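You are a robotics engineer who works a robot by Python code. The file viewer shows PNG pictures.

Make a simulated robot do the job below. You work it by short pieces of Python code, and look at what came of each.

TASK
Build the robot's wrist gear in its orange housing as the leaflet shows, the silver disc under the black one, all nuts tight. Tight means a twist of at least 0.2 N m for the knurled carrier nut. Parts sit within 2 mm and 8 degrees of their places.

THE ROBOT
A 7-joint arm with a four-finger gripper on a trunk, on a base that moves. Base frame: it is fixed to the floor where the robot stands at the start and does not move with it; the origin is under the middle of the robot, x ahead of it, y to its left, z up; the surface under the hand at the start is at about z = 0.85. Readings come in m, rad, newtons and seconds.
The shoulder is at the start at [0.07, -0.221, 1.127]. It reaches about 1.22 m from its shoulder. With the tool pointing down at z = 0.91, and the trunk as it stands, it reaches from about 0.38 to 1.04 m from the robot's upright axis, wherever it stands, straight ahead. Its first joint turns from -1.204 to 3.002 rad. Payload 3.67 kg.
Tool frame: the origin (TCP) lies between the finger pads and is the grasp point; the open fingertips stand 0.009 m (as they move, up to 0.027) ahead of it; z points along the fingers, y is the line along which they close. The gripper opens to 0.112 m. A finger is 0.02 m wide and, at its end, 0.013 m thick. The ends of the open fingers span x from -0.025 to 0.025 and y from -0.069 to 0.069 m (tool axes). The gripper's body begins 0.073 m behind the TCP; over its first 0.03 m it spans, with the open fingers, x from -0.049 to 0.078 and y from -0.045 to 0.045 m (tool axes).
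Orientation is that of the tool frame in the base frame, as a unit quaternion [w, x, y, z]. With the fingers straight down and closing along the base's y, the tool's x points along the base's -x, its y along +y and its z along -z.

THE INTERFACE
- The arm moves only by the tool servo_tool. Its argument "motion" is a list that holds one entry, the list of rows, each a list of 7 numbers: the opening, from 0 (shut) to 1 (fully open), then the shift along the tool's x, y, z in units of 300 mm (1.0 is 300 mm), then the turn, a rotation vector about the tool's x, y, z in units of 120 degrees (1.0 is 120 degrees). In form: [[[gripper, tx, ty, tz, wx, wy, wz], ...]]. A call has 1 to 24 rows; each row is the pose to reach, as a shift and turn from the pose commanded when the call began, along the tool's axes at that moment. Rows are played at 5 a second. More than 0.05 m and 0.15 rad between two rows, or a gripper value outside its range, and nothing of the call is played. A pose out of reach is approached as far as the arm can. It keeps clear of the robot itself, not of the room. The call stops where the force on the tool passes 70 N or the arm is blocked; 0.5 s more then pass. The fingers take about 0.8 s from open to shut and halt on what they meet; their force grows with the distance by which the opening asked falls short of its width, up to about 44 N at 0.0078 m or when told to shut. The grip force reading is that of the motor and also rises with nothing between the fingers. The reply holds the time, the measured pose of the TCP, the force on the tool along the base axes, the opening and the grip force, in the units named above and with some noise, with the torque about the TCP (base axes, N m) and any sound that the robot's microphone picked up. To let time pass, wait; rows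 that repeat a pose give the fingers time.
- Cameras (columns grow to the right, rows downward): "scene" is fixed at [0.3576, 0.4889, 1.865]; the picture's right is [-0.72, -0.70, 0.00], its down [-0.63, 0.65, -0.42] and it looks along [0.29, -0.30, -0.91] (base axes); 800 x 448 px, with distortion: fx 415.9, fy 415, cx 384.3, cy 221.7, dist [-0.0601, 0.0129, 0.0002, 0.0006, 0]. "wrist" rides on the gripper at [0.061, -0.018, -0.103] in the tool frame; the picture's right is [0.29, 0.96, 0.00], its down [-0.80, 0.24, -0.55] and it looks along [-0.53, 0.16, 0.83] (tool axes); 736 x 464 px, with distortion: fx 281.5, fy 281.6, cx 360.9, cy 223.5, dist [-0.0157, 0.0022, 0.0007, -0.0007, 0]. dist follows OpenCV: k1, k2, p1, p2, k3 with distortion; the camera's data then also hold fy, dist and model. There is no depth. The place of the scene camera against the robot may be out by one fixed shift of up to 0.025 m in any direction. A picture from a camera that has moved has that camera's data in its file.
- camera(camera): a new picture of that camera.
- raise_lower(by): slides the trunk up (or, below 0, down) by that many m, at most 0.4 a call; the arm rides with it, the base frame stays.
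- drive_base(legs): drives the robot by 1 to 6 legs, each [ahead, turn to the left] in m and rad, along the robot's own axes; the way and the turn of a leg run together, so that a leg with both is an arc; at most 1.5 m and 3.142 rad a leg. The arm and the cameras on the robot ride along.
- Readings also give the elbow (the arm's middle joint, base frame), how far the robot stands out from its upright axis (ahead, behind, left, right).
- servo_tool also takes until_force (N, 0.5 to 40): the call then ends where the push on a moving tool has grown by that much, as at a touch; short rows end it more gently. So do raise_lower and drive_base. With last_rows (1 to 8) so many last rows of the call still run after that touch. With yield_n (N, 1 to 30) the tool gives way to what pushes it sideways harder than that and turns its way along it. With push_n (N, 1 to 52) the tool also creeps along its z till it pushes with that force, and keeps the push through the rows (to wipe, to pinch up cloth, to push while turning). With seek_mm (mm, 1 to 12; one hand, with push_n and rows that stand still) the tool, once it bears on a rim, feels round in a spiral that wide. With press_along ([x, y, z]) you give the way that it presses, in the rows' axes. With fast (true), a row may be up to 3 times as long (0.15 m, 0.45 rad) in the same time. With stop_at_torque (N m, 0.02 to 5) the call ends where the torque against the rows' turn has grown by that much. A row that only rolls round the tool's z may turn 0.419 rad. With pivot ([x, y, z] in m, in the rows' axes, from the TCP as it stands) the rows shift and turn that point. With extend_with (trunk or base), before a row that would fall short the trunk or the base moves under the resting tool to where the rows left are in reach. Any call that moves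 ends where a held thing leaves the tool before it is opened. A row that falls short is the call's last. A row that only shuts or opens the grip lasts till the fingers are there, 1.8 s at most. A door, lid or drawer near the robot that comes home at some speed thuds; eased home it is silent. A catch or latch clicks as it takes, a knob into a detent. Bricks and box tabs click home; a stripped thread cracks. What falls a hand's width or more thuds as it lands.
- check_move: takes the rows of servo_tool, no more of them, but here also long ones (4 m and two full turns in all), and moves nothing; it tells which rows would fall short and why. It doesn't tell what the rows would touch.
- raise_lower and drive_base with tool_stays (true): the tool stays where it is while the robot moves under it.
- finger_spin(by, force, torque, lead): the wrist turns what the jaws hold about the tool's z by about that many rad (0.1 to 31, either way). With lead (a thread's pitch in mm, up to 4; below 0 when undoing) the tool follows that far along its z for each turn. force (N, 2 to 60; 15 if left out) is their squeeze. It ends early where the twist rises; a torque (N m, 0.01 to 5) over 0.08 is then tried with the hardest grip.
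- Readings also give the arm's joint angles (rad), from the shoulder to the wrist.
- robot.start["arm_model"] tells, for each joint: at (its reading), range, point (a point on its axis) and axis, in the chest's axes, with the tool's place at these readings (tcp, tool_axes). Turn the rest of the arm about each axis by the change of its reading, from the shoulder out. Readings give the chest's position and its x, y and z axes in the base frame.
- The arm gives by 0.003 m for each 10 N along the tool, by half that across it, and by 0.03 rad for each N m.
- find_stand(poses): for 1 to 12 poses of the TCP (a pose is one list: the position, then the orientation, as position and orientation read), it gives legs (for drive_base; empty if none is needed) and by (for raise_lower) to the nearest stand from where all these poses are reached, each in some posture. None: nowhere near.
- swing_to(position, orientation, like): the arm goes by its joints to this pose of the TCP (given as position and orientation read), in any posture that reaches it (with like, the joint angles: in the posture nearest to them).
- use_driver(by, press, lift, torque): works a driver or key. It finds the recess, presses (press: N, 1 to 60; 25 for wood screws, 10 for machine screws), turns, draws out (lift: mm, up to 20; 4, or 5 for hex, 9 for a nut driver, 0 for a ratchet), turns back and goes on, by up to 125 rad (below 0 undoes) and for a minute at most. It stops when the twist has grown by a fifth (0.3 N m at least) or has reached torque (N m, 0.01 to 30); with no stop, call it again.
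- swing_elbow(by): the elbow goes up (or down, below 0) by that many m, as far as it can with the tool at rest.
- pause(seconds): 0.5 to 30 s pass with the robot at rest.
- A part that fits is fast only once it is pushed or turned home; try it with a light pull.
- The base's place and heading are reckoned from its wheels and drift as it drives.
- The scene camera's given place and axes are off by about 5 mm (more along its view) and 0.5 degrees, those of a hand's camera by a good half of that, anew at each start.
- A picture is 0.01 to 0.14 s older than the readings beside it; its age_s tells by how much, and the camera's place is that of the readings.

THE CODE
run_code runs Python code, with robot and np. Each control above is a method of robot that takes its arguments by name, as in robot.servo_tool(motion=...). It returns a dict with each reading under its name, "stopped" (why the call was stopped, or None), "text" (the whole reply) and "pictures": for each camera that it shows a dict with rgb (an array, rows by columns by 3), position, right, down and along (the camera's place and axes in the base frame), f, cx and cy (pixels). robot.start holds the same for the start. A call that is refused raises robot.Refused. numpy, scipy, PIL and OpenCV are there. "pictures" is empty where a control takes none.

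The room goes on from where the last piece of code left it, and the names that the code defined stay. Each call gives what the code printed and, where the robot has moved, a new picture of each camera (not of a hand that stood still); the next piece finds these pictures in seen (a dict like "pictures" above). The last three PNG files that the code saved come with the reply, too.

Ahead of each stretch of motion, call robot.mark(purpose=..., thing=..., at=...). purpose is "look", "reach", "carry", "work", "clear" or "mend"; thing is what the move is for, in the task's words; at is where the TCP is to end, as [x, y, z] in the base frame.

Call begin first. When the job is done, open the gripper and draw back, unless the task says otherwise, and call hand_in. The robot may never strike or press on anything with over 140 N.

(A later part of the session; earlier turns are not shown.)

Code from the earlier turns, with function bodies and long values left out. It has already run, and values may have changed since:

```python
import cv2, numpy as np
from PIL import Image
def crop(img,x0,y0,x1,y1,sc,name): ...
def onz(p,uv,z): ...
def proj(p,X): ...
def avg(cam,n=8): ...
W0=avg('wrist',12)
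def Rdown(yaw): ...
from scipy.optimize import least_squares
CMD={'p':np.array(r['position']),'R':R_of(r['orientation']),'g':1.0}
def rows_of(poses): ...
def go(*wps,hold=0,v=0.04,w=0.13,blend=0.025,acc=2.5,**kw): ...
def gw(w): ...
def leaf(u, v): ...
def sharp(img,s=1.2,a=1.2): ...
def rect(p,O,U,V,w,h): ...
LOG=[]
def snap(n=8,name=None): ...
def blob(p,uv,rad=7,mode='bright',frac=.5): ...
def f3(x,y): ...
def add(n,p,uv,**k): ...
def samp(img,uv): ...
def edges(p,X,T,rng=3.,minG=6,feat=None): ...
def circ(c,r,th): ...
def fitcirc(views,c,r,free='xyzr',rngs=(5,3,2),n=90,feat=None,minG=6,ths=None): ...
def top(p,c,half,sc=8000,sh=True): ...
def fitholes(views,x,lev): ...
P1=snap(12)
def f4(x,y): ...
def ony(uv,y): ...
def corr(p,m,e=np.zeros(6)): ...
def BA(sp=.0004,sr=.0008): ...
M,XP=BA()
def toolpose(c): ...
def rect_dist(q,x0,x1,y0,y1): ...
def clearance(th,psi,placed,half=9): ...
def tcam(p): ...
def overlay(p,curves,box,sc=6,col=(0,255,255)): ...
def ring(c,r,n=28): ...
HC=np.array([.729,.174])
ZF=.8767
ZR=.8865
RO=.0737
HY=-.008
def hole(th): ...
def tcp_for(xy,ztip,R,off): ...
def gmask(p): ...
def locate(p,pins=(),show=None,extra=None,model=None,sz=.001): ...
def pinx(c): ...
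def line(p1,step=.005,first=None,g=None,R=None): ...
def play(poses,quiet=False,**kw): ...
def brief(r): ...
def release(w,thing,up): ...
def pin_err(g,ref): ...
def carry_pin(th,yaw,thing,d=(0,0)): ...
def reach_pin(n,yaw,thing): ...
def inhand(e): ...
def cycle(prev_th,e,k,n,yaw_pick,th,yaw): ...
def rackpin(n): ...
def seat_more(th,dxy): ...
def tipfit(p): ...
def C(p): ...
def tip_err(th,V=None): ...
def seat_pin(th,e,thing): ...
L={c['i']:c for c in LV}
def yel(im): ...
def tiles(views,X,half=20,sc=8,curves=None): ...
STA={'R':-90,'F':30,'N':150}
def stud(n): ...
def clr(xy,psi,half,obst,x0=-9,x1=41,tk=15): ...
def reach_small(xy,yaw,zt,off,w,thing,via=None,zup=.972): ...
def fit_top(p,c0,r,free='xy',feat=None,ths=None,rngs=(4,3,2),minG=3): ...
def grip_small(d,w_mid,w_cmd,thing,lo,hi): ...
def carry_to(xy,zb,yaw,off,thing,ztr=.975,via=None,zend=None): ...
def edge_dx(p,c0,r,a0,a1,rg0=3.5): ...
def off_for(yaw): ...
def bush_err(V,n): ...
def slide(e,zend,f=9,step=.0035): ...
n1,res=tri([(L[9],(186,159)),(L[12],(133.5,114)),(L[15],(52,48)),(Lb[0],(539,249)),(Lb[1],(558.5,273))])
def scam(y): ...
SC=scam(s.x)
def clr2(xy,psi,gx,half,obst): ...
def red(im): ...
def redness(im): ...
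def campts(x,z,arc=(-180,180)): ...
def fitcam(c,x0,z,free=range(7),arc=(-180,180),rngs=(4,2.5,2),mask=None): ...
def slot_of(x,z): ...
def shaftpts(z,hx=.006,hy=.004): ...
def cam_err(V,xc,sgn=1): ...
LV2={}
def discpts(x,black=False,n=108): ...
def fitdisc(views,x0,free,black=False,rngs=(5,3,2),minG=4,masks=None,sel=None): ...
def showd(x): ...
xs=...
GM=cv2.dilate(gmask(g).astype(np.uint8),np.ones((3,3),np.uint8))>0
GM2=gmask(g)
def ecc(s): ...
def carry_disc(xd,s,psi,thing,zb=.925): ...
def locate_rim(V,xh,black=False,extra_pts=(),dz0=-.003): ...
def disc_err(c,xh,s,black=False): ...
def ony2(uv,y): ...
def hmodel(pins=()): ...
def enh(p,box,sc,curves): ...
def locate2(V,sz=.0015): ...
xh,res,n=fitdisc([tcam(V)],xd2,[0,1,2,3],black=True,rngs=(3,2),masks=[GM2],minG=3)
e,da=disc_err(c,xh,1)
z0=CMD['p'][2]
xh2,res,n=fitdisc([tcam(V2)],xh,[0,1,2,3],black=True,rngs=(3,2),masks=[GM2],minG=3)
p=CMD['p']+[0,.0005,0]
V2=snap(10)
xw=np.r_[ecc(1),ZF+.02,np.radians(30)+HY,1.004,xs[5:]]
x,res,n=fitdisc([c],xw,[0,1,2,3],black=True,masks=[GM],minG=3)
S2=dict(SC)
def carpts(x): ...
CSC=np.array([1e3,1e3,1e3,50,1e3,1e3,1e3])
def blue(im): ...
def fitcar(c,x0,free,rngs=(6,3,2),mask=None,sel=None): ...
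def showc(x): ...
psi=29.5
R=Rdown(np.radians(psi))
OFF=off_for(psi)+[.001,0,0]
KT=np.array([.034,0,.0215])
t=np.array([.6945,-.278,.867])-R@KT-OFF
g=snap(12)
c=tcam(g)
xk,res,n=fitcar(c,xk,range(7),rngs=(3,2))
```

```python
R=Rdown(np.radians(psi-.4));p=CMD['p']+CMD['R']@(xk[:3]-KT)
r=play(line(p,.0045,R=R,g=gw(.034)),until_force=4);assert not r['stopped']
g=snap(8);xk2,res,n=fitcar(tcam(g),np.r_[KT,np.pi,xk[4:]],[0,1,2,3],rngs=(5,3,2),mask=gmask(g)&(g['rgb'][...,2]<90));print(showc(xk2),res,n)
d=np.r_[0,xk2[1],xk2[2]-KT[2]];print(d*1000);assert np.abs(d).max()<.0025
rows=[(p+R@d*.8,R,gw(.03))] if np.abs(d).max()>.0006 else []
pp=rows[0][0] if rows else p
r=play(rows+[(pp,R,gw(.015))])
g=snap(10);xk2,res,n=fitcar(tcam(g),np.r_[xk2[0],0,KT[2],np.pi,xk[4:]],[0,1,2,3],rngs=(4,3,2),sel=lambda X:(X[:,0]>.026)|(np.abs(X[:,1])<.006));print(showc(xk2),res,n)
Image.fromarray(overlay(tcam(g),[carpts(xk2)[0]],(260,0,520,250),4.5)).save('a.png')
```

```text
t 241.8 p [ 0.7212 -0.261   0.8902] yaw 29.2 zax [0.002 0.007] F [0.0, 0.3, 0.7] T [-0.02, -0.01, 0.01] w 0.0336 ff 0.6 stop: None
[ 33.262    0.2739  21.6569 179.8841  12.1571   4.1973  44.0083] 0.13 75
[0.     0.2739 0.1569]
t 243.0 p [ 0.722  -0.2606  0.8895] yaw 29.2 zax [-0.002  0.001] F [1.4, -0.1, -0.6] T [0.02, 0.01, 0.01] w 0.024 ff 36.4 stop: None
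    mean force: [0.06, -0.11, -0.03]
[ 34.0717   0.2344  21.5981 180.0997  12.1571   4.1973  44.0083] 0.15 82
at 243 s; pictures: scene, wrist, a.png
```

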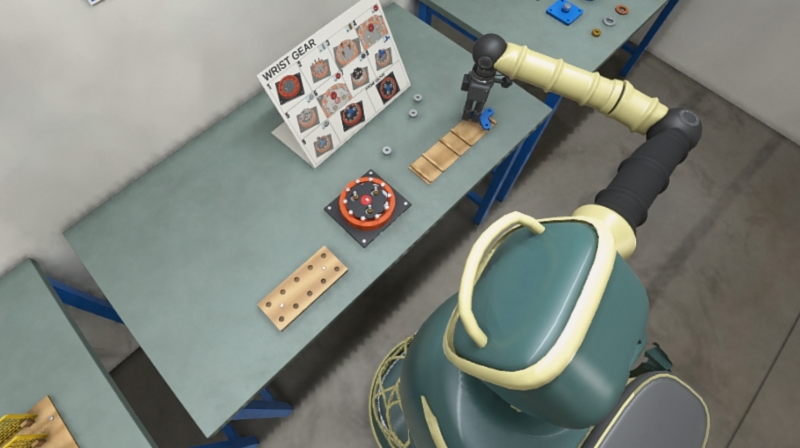

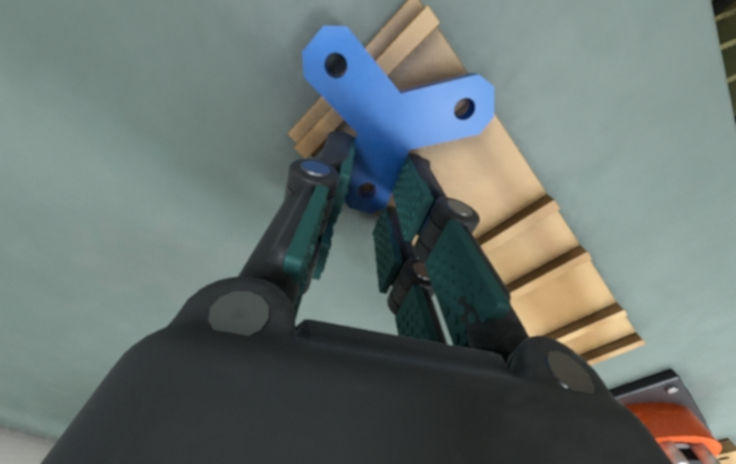

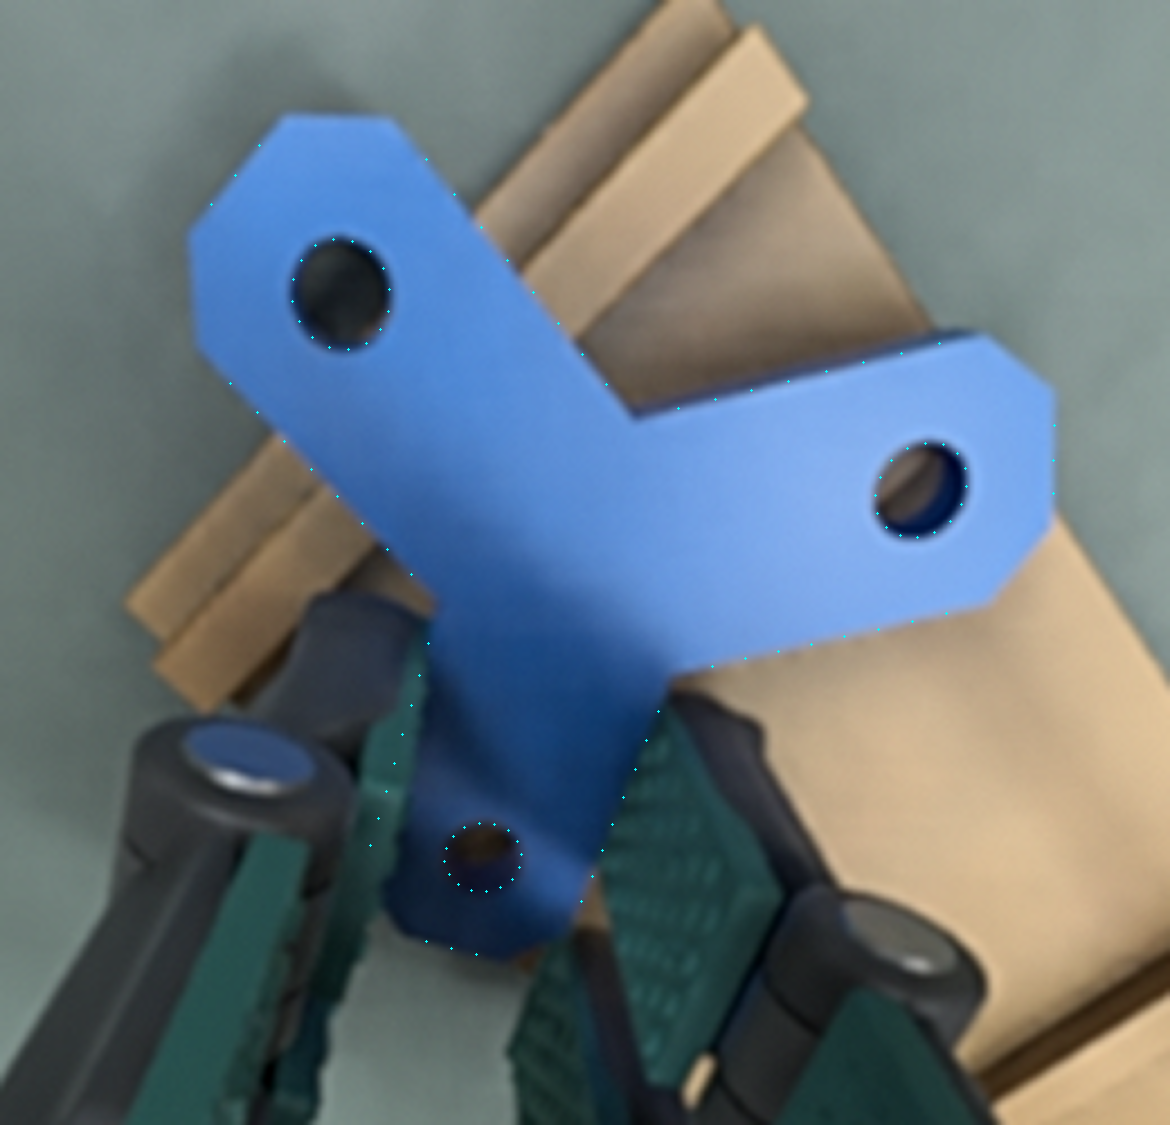

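```python
psi=30+np.degrees(HY)-180+np.degrees(xk2[3]);OFF=off_for(psi);print(psi)
V=carry_to(HC,.9235,psi,xk2[:3]+[0,0,.008],'blue carrier',ztr=.972,zend=.934)
def car_err(V,x0):
    x,res,n=fitcar(tcam(V),x0,[0,1,2,3],rngs=(3,2),sel=lambda X:(X[:,0]>.026))
    c=locate2(V);tp,tR=toolpose(c);ctr=tp+tR@(x[:3]+[0,0,.008]);u=tR@[np.cos(x[3]),np.sin(x[3]),0]
    da=(np.degrees(np.arctan2(u[1],u[0])-HY)-30+60)%120-60;e=ctr-np.r_[HC,.919]
    print(showc(x)[:4],res,n,c['fit'],'e',e*1000,'dang %.2f'%da,'tool z %.4f'%tp[2])
    Image.fromarray(overlay(c,[tp+carpts(x)[0]@tR.T,ring(np.r_[HC,ZR],RO,120)]+[ring(np.r_[stud(n),.919],.0032,12) for n in STA],(240,0,530,250),5)).save('a.png')
    return e,da
e,da=car_err(V,xk2)
```

```text
29.64068221516132
t 247.8 p [0.7573 0.1922 0.953 ] yaw 29.5 zax [-0.002  0.006] F [-0.2, 0.6, -0.6] T [-0.02, -0.05, 0.0] w 0.024 ff 36.3 stop: None
[ 34.0162   0.1717  21.5152 180.0832] 0.12 70 (array([-0.4907,  0.2489,  0.5207]), 59, 0.09) e [-0.446   0.3136  5.0867] dang 0.04 tool z 0.9536
at 248 s; pictures: scene, wrist, a.png
```

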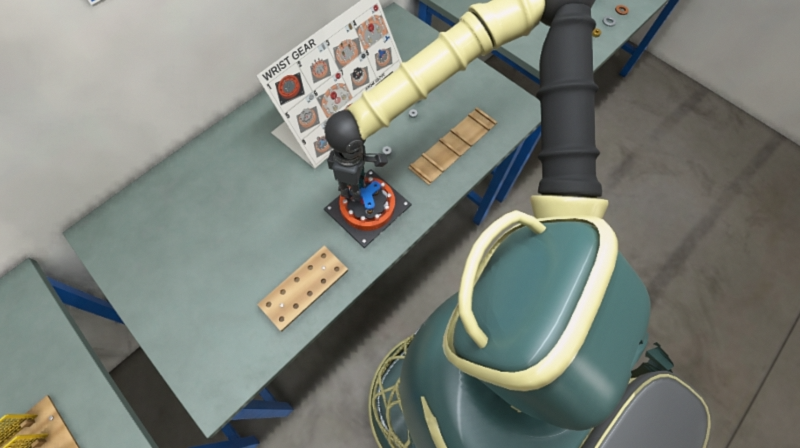

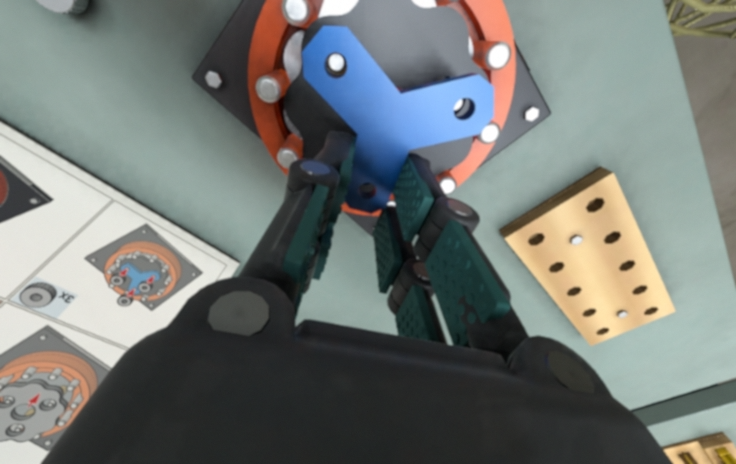

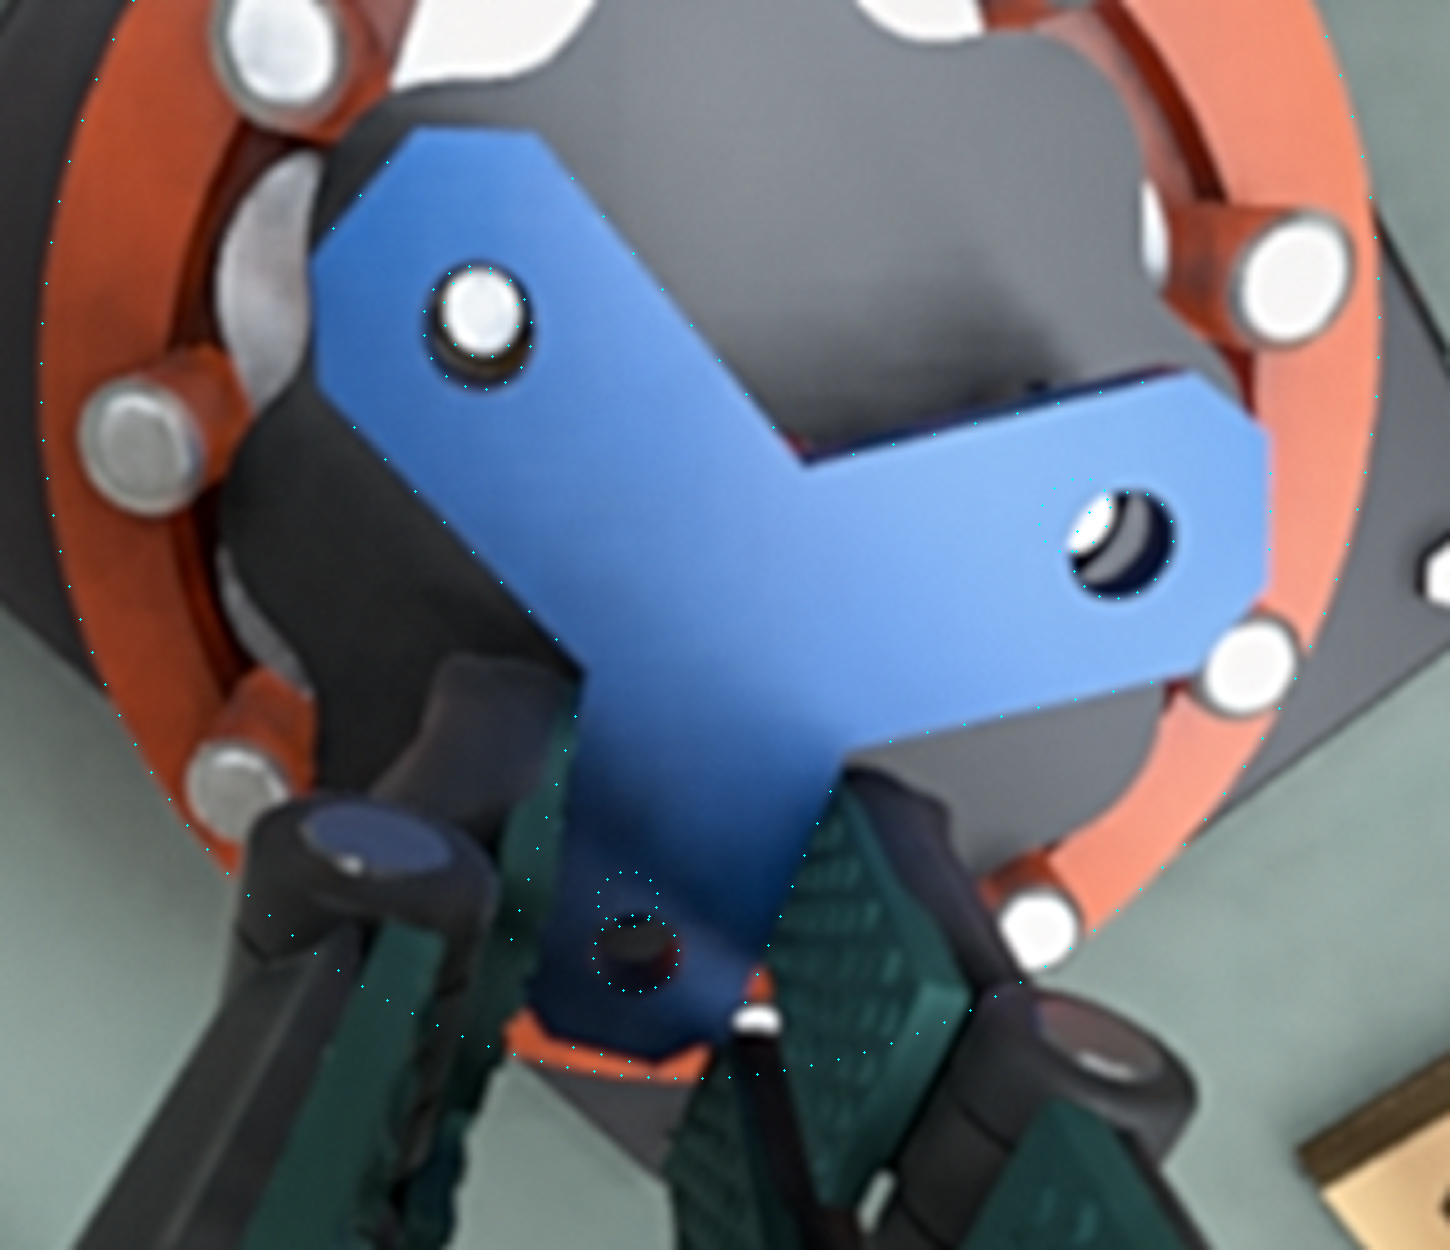

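```python
z0=CMD['p'][2]
r=slide(e,z0-(.9536-.935),f=4,step=.002)
V2=snap(10);e2,da=car_err(V2,xk2)
```

```text
t 250.1 p [0.7583 0.1911 0.9349] yaw 29.5 zax [-0.003  0.003] F [0.2, -0.8, -0.8] T [-0.01, -0.03, 0.0] w 0.024 ff 36.7 stop: None
[ 34.0511   0.154   21.449  180.0219] 0.17 65 (array([-0.6648, -0.5704,  0.6356]), 59, 0.13) e [ -0.1774  -0.8082 -13.3754] dang 0.12 tool z 0.9351
at 250 s; pictures: scene, wrist, a.png
```

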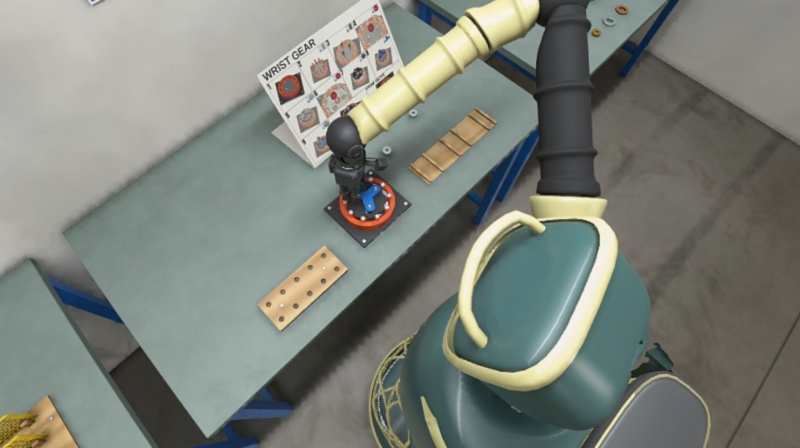

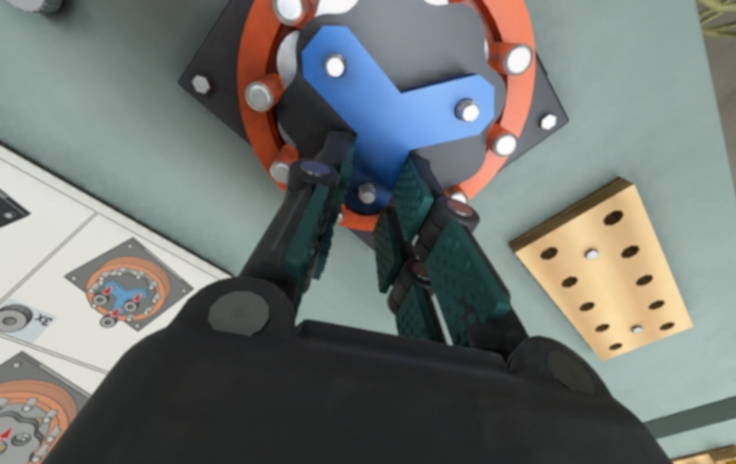

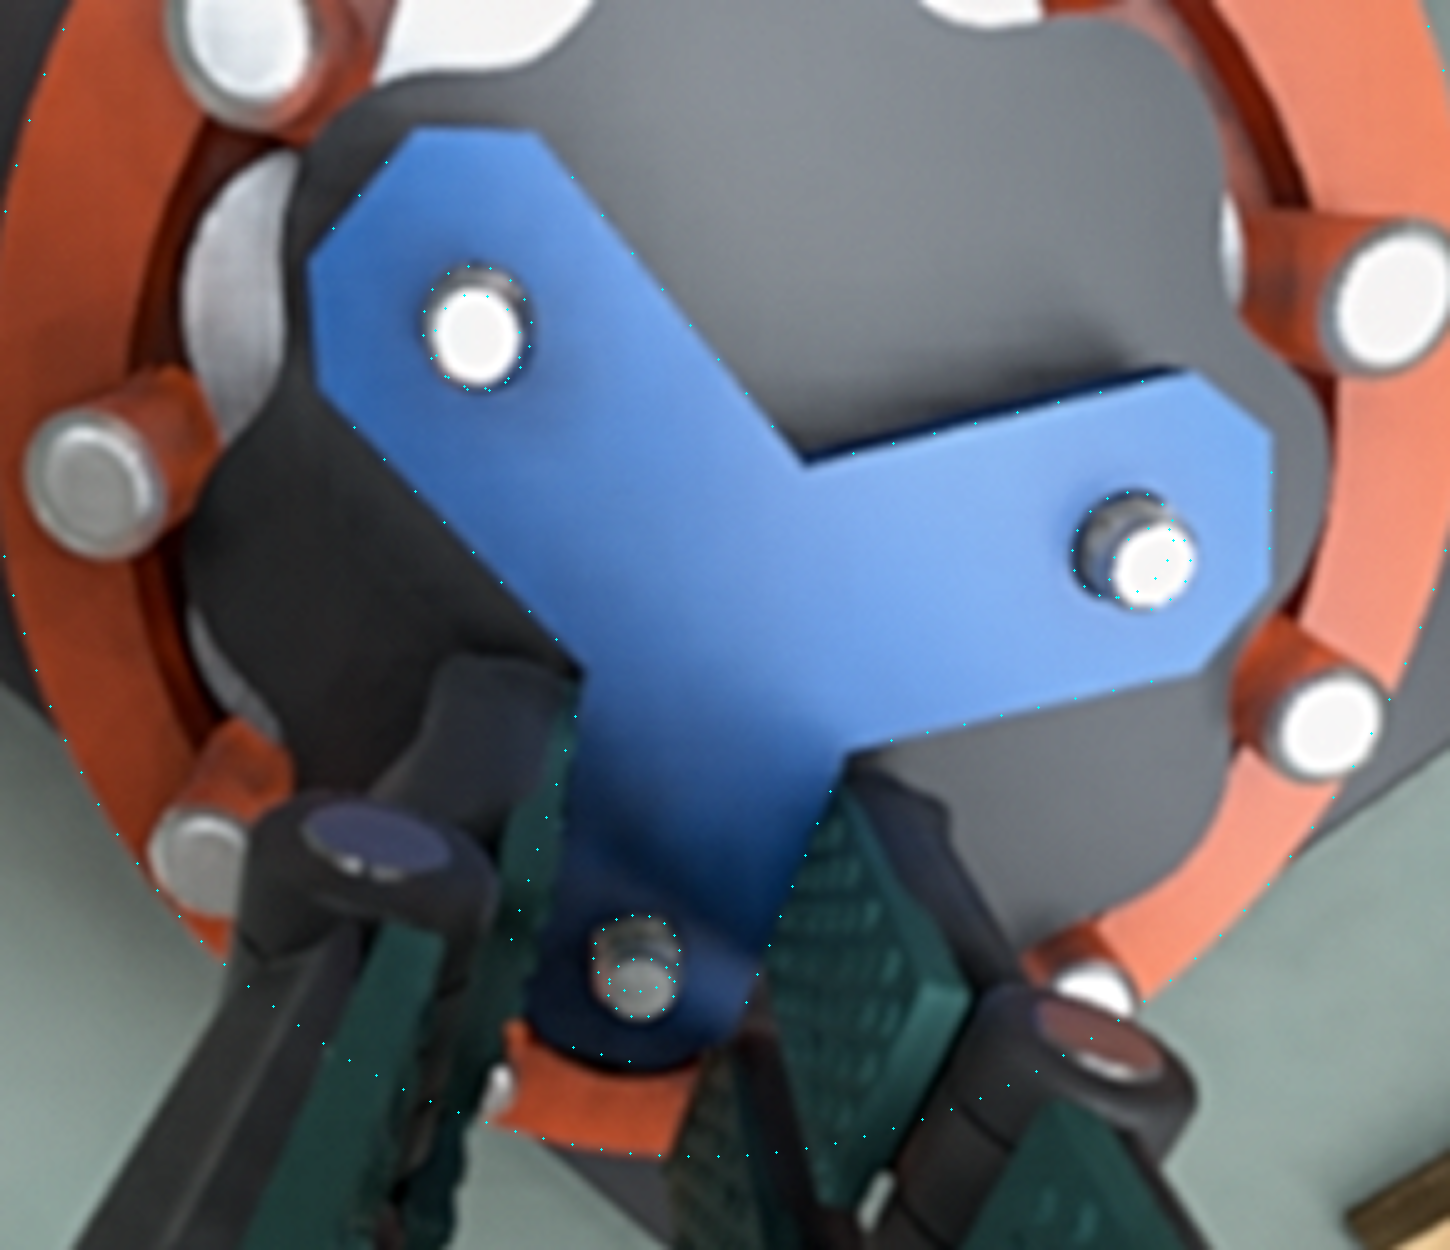

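```python
r=release(.031,'blue carrier',.965);brief(r)
V2=snap(12);c=locate2(V2)
x,res,n=fitcar(c,np.r_[HC,ZF+.028,np.radians(30)+HY,xk[4:]*1.004],[0,1,2,3],rngs=(5,3,2),mask=gmask(V2)&(V2['rgb'][...,2]<80));print((x[:2]-HC)*1000,(x[2]-ZF)*1000,np.degrees(x[3]-HY),res,n)
Image.fromarray(overlay(c,[carpts(x)[0]],(260,0,520,240),4.5)).save('a.png')
OFF=off_for(74);gN=[p for p in LOG if abs(p['cp'][1]+.155)<.004 and p['cp'][2]<.88][-1]
Image.fromarray(np.hstack([cv2.resize(sharp(gN['rgb'])[165:255,0:100],None,fx=8,fy=8,interpolation=cv2.INTER_CUBIC),cv2.resize(sharp(L[15]['rgb'])[5:95,10:110],None,fx=8,fy=8,interpolation=cv2.INTER_CUBIC)])).save('b.png')
for c_ in (L[9],L[12],L[15]):
    a=np.arctan2(*(n1[:2]-c_['position'][:2])[::-1])
    print(fitcirc([c_],n1,.014,free='xyr',rngs=(4,2),ths=[a+np.linspace(-1.5,1.5,30)]))
```

```text
t 250.7 p [0.7582 0.1914 0.9354] yaw 29.7 zax [-0.002  0.006] F [-0.8, 0.1, 0.9] T [0.05, -0.01, -0.02] w 0.031 ff 0.1 stop: None
    mean force: [0.24, -0.1, 0.13]
[-0.3354 -0.5101] 29.591394931130168 29.761643336091506 0.17 74
(array([0.8203, 0.0062, 0.8578, 0.0129]), np.float64(0.06550711942887995), 30)
(array([0.8199, 0.0057, 0.8578, 0.0129]), np.float64(0.045059911640496754), 30)
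(array([0.8193, 0.0055, 0.8578, 0.0129]), np.float64(0.07821573322305081), 30)
at 251 s; pictures: scene, wrist, a.png, b.png
```

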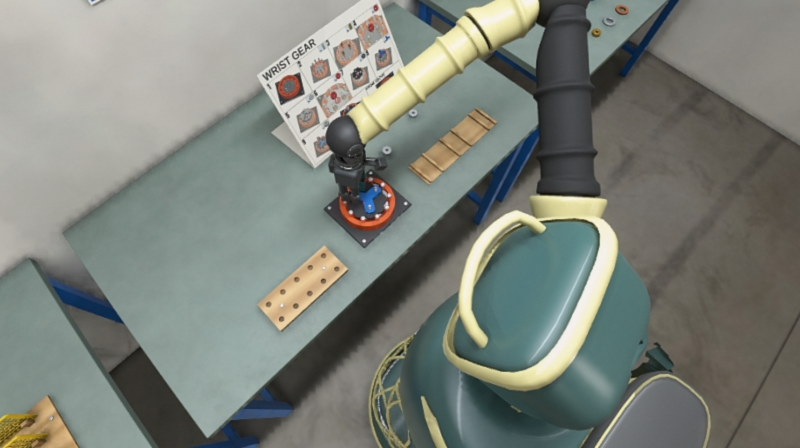

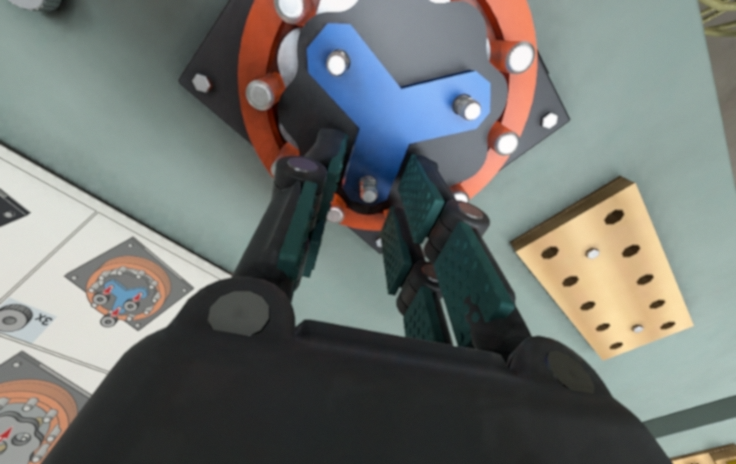

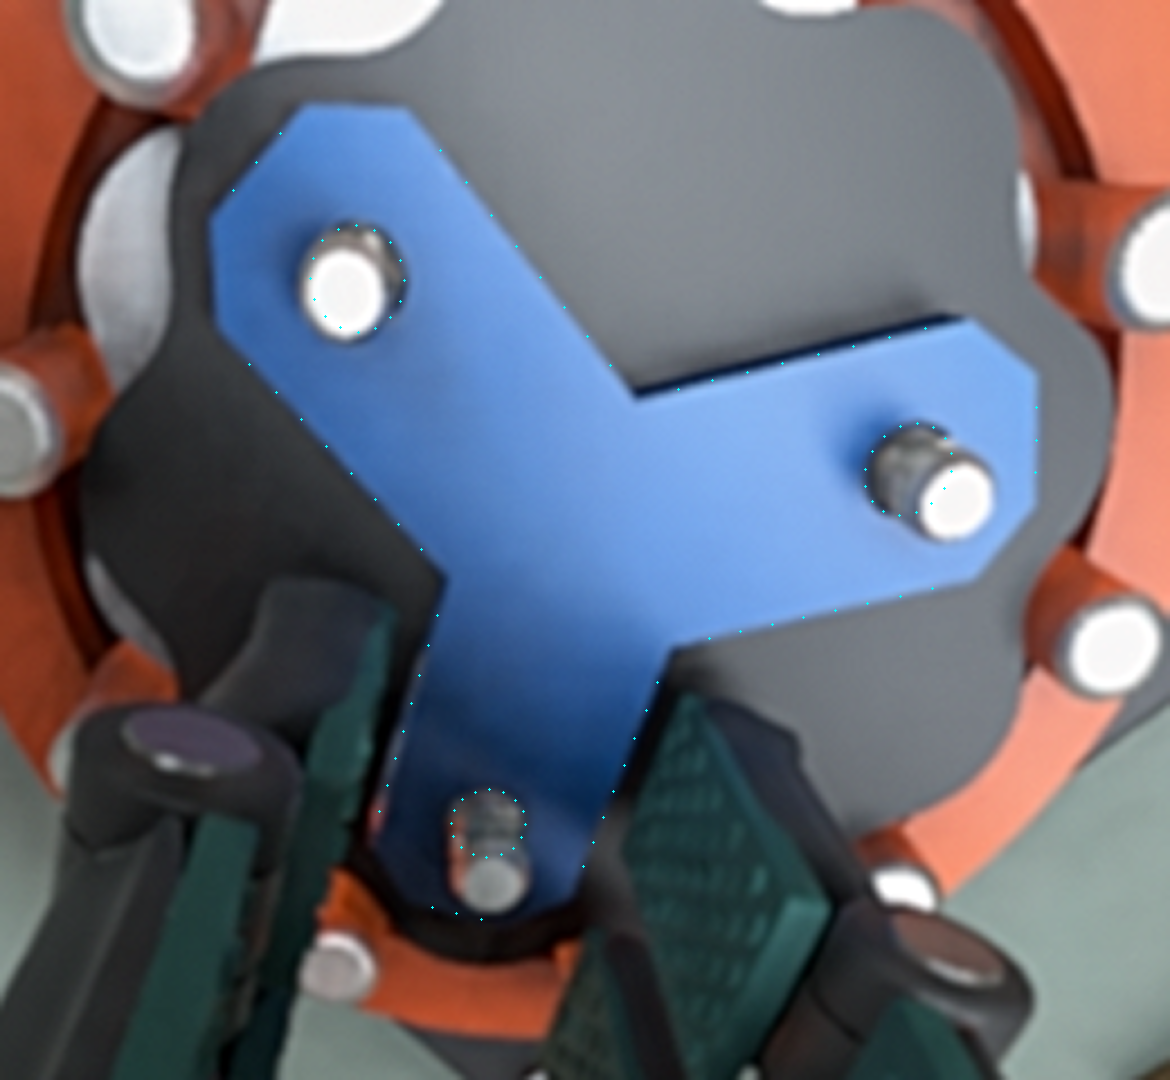

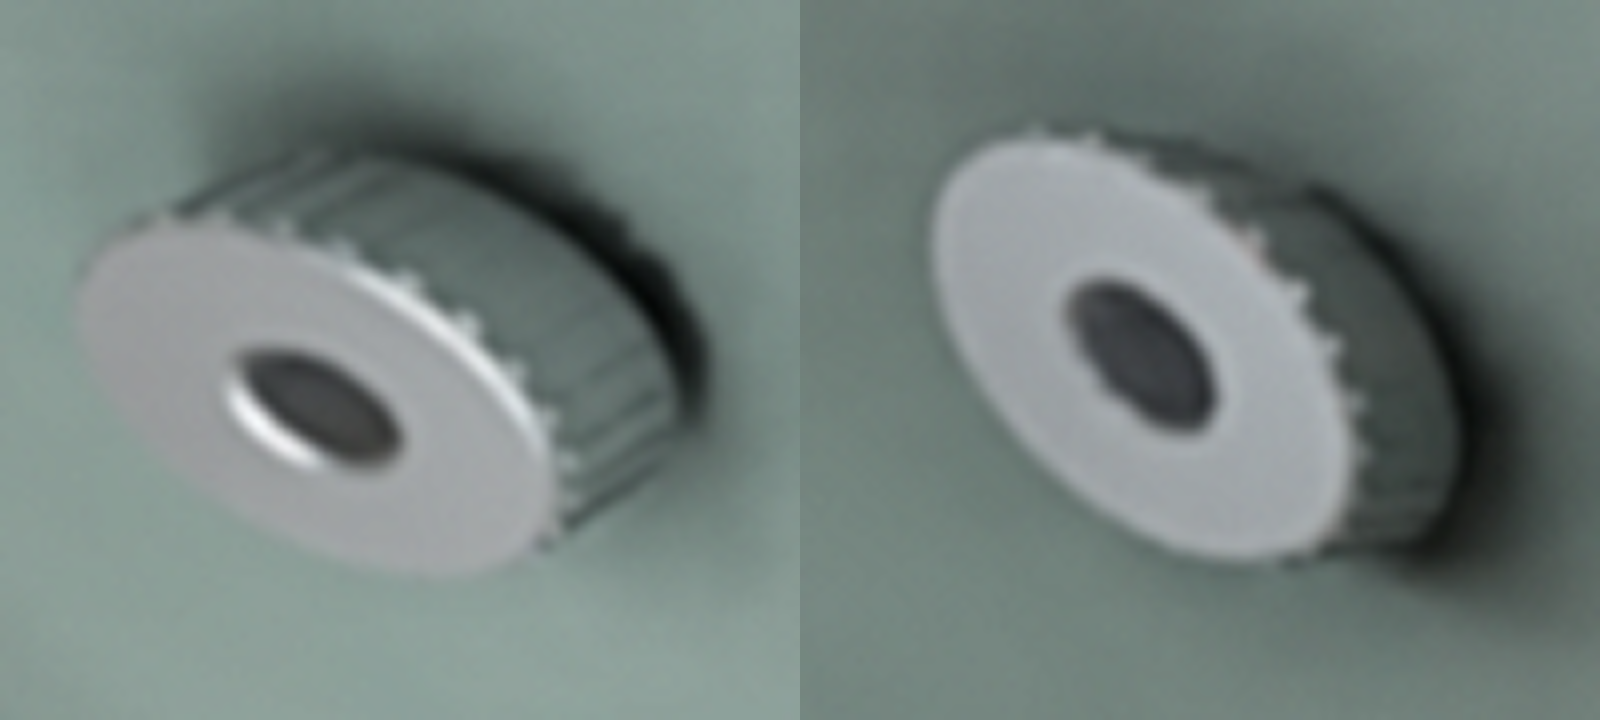

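```python
def side(c,xy,z0,z1,hw,sc=22000):
    d=np.r_[xy-c['position'][:2],0];d/=np.linalg.norm(d);v=np.array([d[1],-d[0],0])
    O=np.r_[xy,z1]-d*.004-v*hw
    return rect(c,O,v*2*hw,np.array([0,0,z0-z1]),int(2*hw*sc),int((z1-z0)*sc))
OFF=off_for(0);vP=locate2(LOG[1]) if False else C(LOG[1])
ims=[side(L[6],stud('F'),.893,.923,.007),side(L[9],stud('N'),.893,.923,.007),side(L[10],stud('N'),.893,.923,.007),side(LV2[52],stud('F'),.893,.923,.007),side(L[29],stud('F'),.893,.923,.007)]
im=np.hstack(ims)
for k in range(0,31,5): cv2.line(im,(0,k*22),(12,k*22),(0,255,255),2)
Image.fromarray(im).save('a.png')
crop(sharp(P1['rgb']),0,150,120,290,8,'b.png')
```

```text
at 251 s; pictures: a.png, b.png
```

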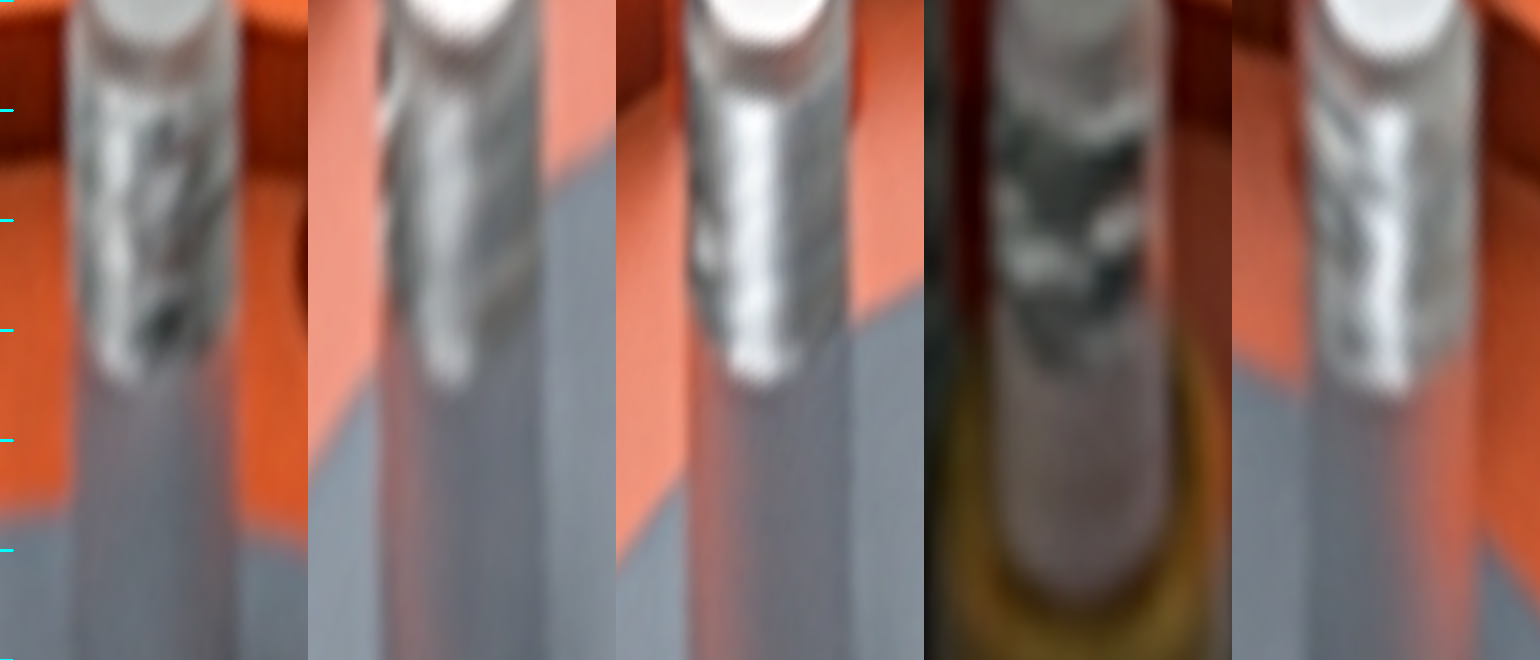

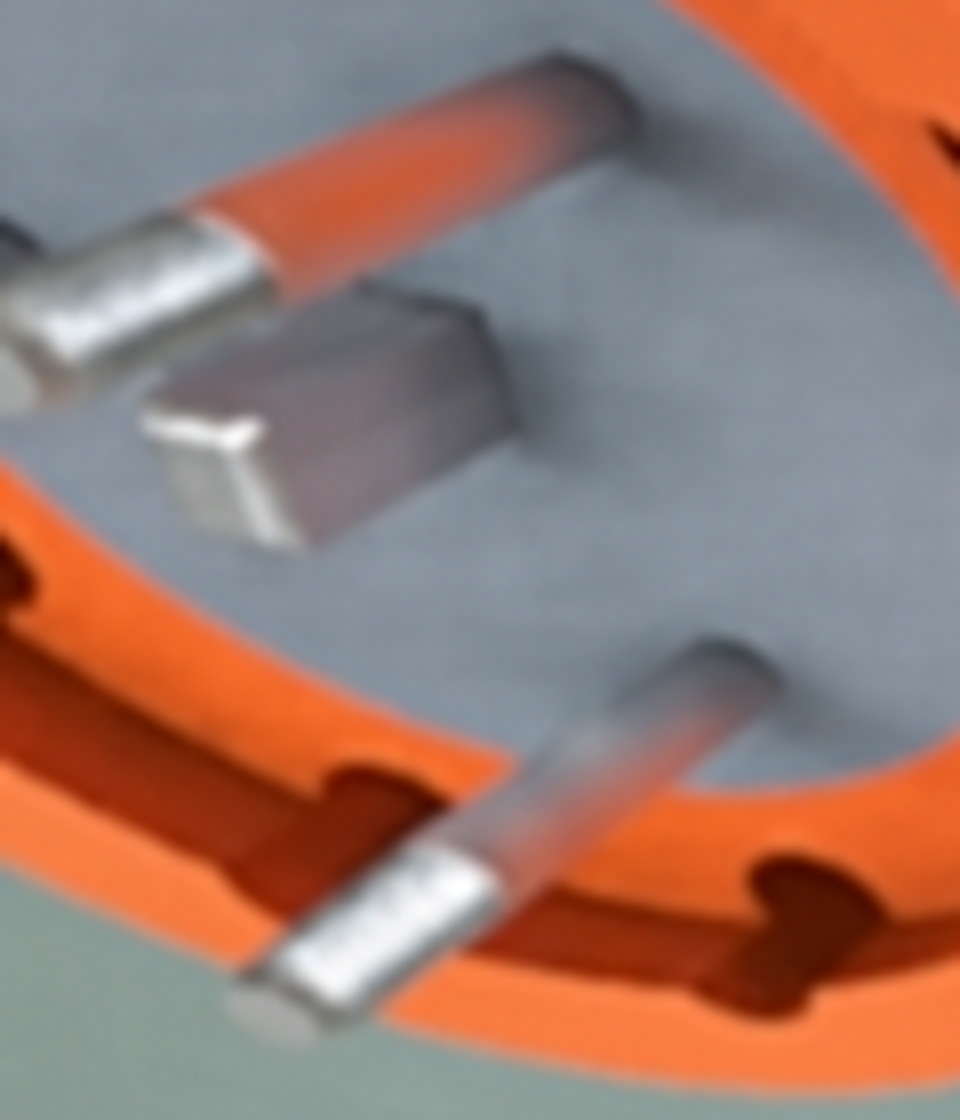

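```python
def off_for(yaw):
    a=np.radians(yaw+8);return np.array([.0013-.0014*np.cos(a),.0001-.0014*np.sin(a),.001])
NT=np.array([-.0004,0,.0195])
def hover_nut(xy,psi,thing,via=None):
    global OFF
    R=Rdown(np.radians(psi));OFF=off_for(psi);t=np.r_[xy,.858]-R@NT-OFF
    robot.mark(purpose='reach',thing=thing,at=t.tolist())
    r=go((np.r_[CMD['p'][:2],.975],None,None),*(via or []),(np.r_[t[:2],.96],R,gw(.044)),(t+[0,0,.022],R,None),v=.034,blend=.02,acc=3,hold=1);assert not r['stopped']
    return snap(12)
g=hover_nut([.820,.006],150,'knurled nut 1')
c=tcam(g);Image.fromarray(overlay(c,[ring(NT+[0,0,.022],.013),ring(NT+[0,0,.022],.004)],(310,120,430,240),8)).save('a.png')
```

```text
t 255.8 p [0.8179 0.0072 0.8989] yaw 150.1 zax [0.001 0.004] F [0.7, -2.0, -0.3] T [-0.01, 0.01, 0.0] w 0.0433 ff 0.0 stop: None
at 256 s; pictures: scene, wrist, a.png
```

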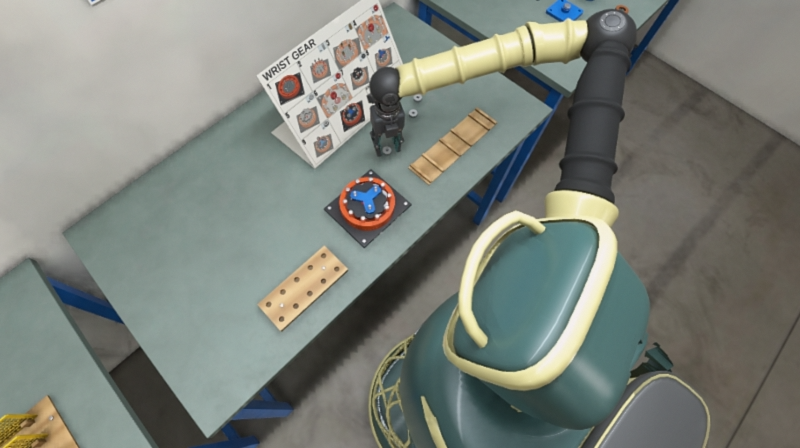

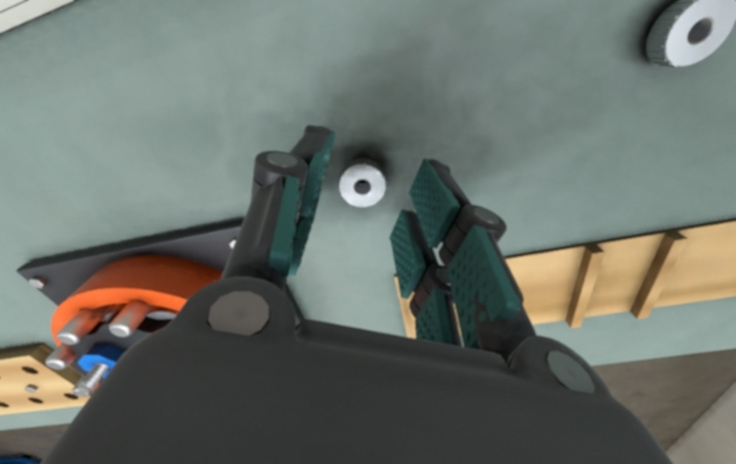

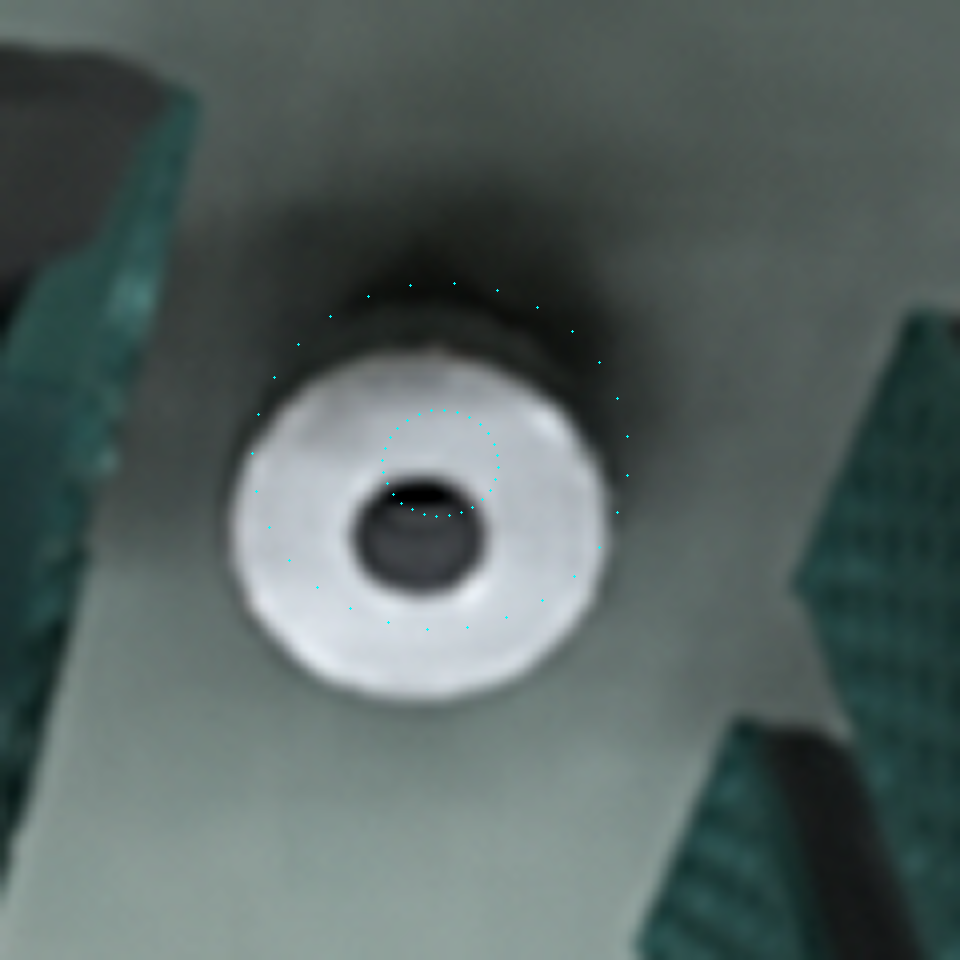

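```python
def fit_nut(p,uv,z,arc=(-180,180)):
    c=tcam(p);t=onz(c,uv,z)
    x,res,n=fitcirc([c],t,.013,free='xyr',rngs=(4,2.5,2),feat=lambda im:im[...,2],minG=4,ths=[np.radians(np.linspace(arc[0],arc[1],60,endpoint=False))])
    h,res2,n2=fitcirc([c],x[:3],.0044,free='xyr',rngs=(2.5,2),feat=lambda im:im[...,2],minG=4,n=30)
    print('rim',x*1000,round(res,2),n,'bore',h*1000,round(res2,2));return x,h
x,h=fit_nut(g,(362,186),.0415)
c=tcam(g);k=.013/x[3];P=c['position']+(x[:3]-c['position'])*k;print(P)
```

```text
rim [-6.0152  0.1709 41.5    13.2265] 0.14 60 bore [-6.2757  0.2255 41.5     4.657 ] 0.09
[-0.0049 -0.0002  0.039 ]
at 256 s; pictures: none, as the robot has not moved
```

```python
R=CMD['R'];p=CMD['p']+R@(P-NT)
r=go((p+[0,0,.008],R,None),(p,R,gw(.040)),v=.009,blend=.004,acc=2)
g=snap(10);x,h=fit_nut(g,proj(tcam(g),NT),NT[2])
Image.fromarray(overlay(tcam(g),[ring(x[:3],x[3]),ring(x[:3]+[0,0,.012],x[3])],(310,130,430,250),7)).save('a.png')
```

```text
t 257.2 p [0.8139 0.0087 0.8792] yaw 150.1 zax [-0.     0.006] F [0.4, -0.5, 0.6] T [0.01, -0.02, -0.03] w 0.0398 ff 0.0 stop: None
rim [ 0.3302 -0.3429 19.5    13.1165] 0.21 60 bore [ 0.0415 -0.2515 19.5     4.744 ] 0.16
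at 257 s; pictures: scene, wrist, a.png
```

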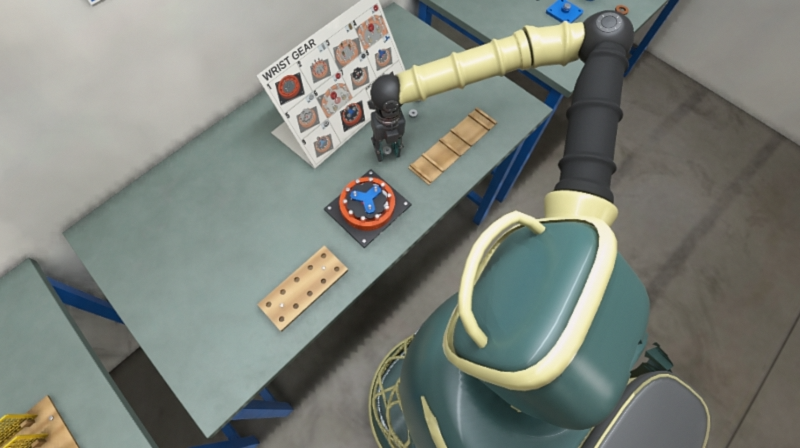

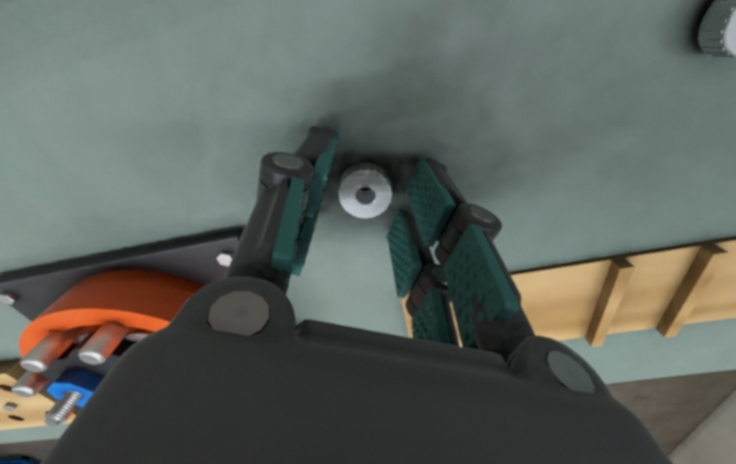

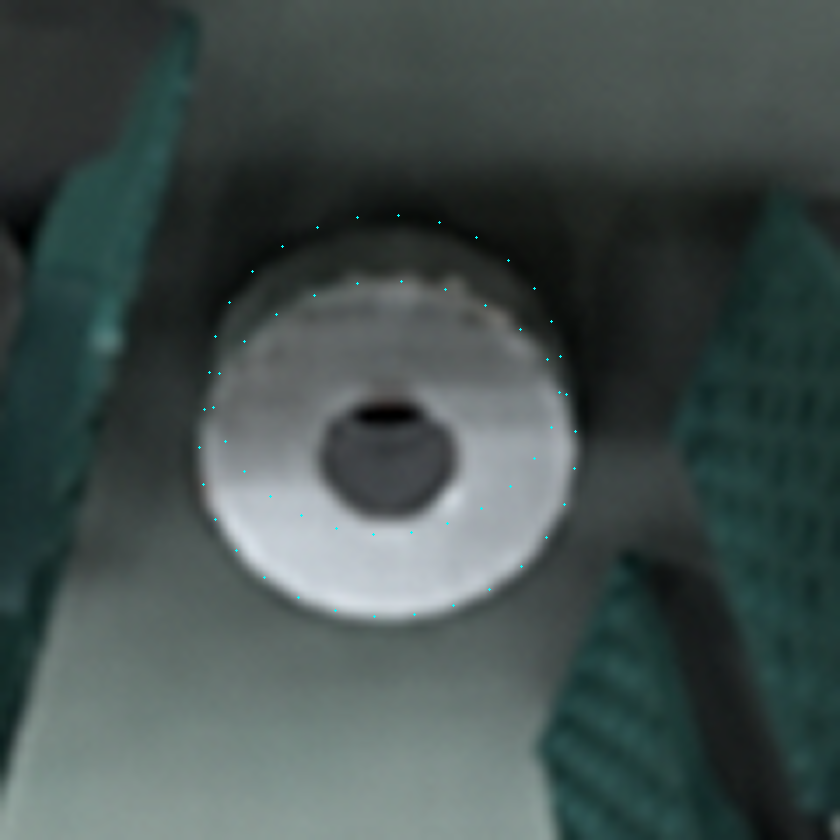

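```python
r=play([(CMD['p'],CMD['R'],gw(.017))])
g2=snap(10);xn,hn=fit_nut(g2,proj(tcam(g2),NT),NT[2],arc=(-45,200))
im1=overlay(tcam(g2),[ring(xn[:3],xn[3]),ring(hn[:3],hn[3])],(320,140,420,240),8)
im2=cv2.resize(sharp(g['rgb'])[370:445,30:105],(800,800),interpolation=cv2.INTER_CUBIC)
Image.fromarray(np.hstack([im1,im2])).save('a.png')
for n_ in STA:
    R=Rdown(np.radians(215));print(n_,robot.check_move(motion=[rows_of([(np.r_[stud(n_),.95],Rdown(np.radians(a)),CMD['g']) for a in (215,150,90,30,-30,-60,-75)])])['text'])
```

```text
t 258.5 p [0.8144 0.0083 0.8788] yaw 150.1 zax [-0.     0.006] F [0.2, 0.0, 0.1] T [-0.04, 0.01, -0.02] w 0.0231 ff 25.9 stop: None
    mean force: [0.19, 0.1, -0.04]
rim [-2.6838  0.5827 19.5    12.9421] 0.18 59 bore [-2.6001  0.4176 19.5     4.744 ] 0.07
R would fall short: row 6, 7 (row 6: joint 7 at its end (1 is at the shoulder); short by 0.001 m and 0.908 rad; another posture of the arm reaches the last pose; with extend_with the robot looks for a place from which the rows are in reach)
F would fall short: row 6, 7 (row 6: joint 7 at its end (1 is at the shoulder); short by 0.0 m and 0.873 rad; another posture of the arm reaches the last pose; with extend_with the robot looks for a place from which the rows are in reach)
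N would fall short: row 6, 7 (row 6: joint 7 at its end (1 is at the shoulder); short by 0.001 m and 0.768 rad; another posture of the arm reaches the last pose; with extend_with the robot looks for a place from which the rows are in reach)
at 259 s; pictures: scene, wrist, a.png
```

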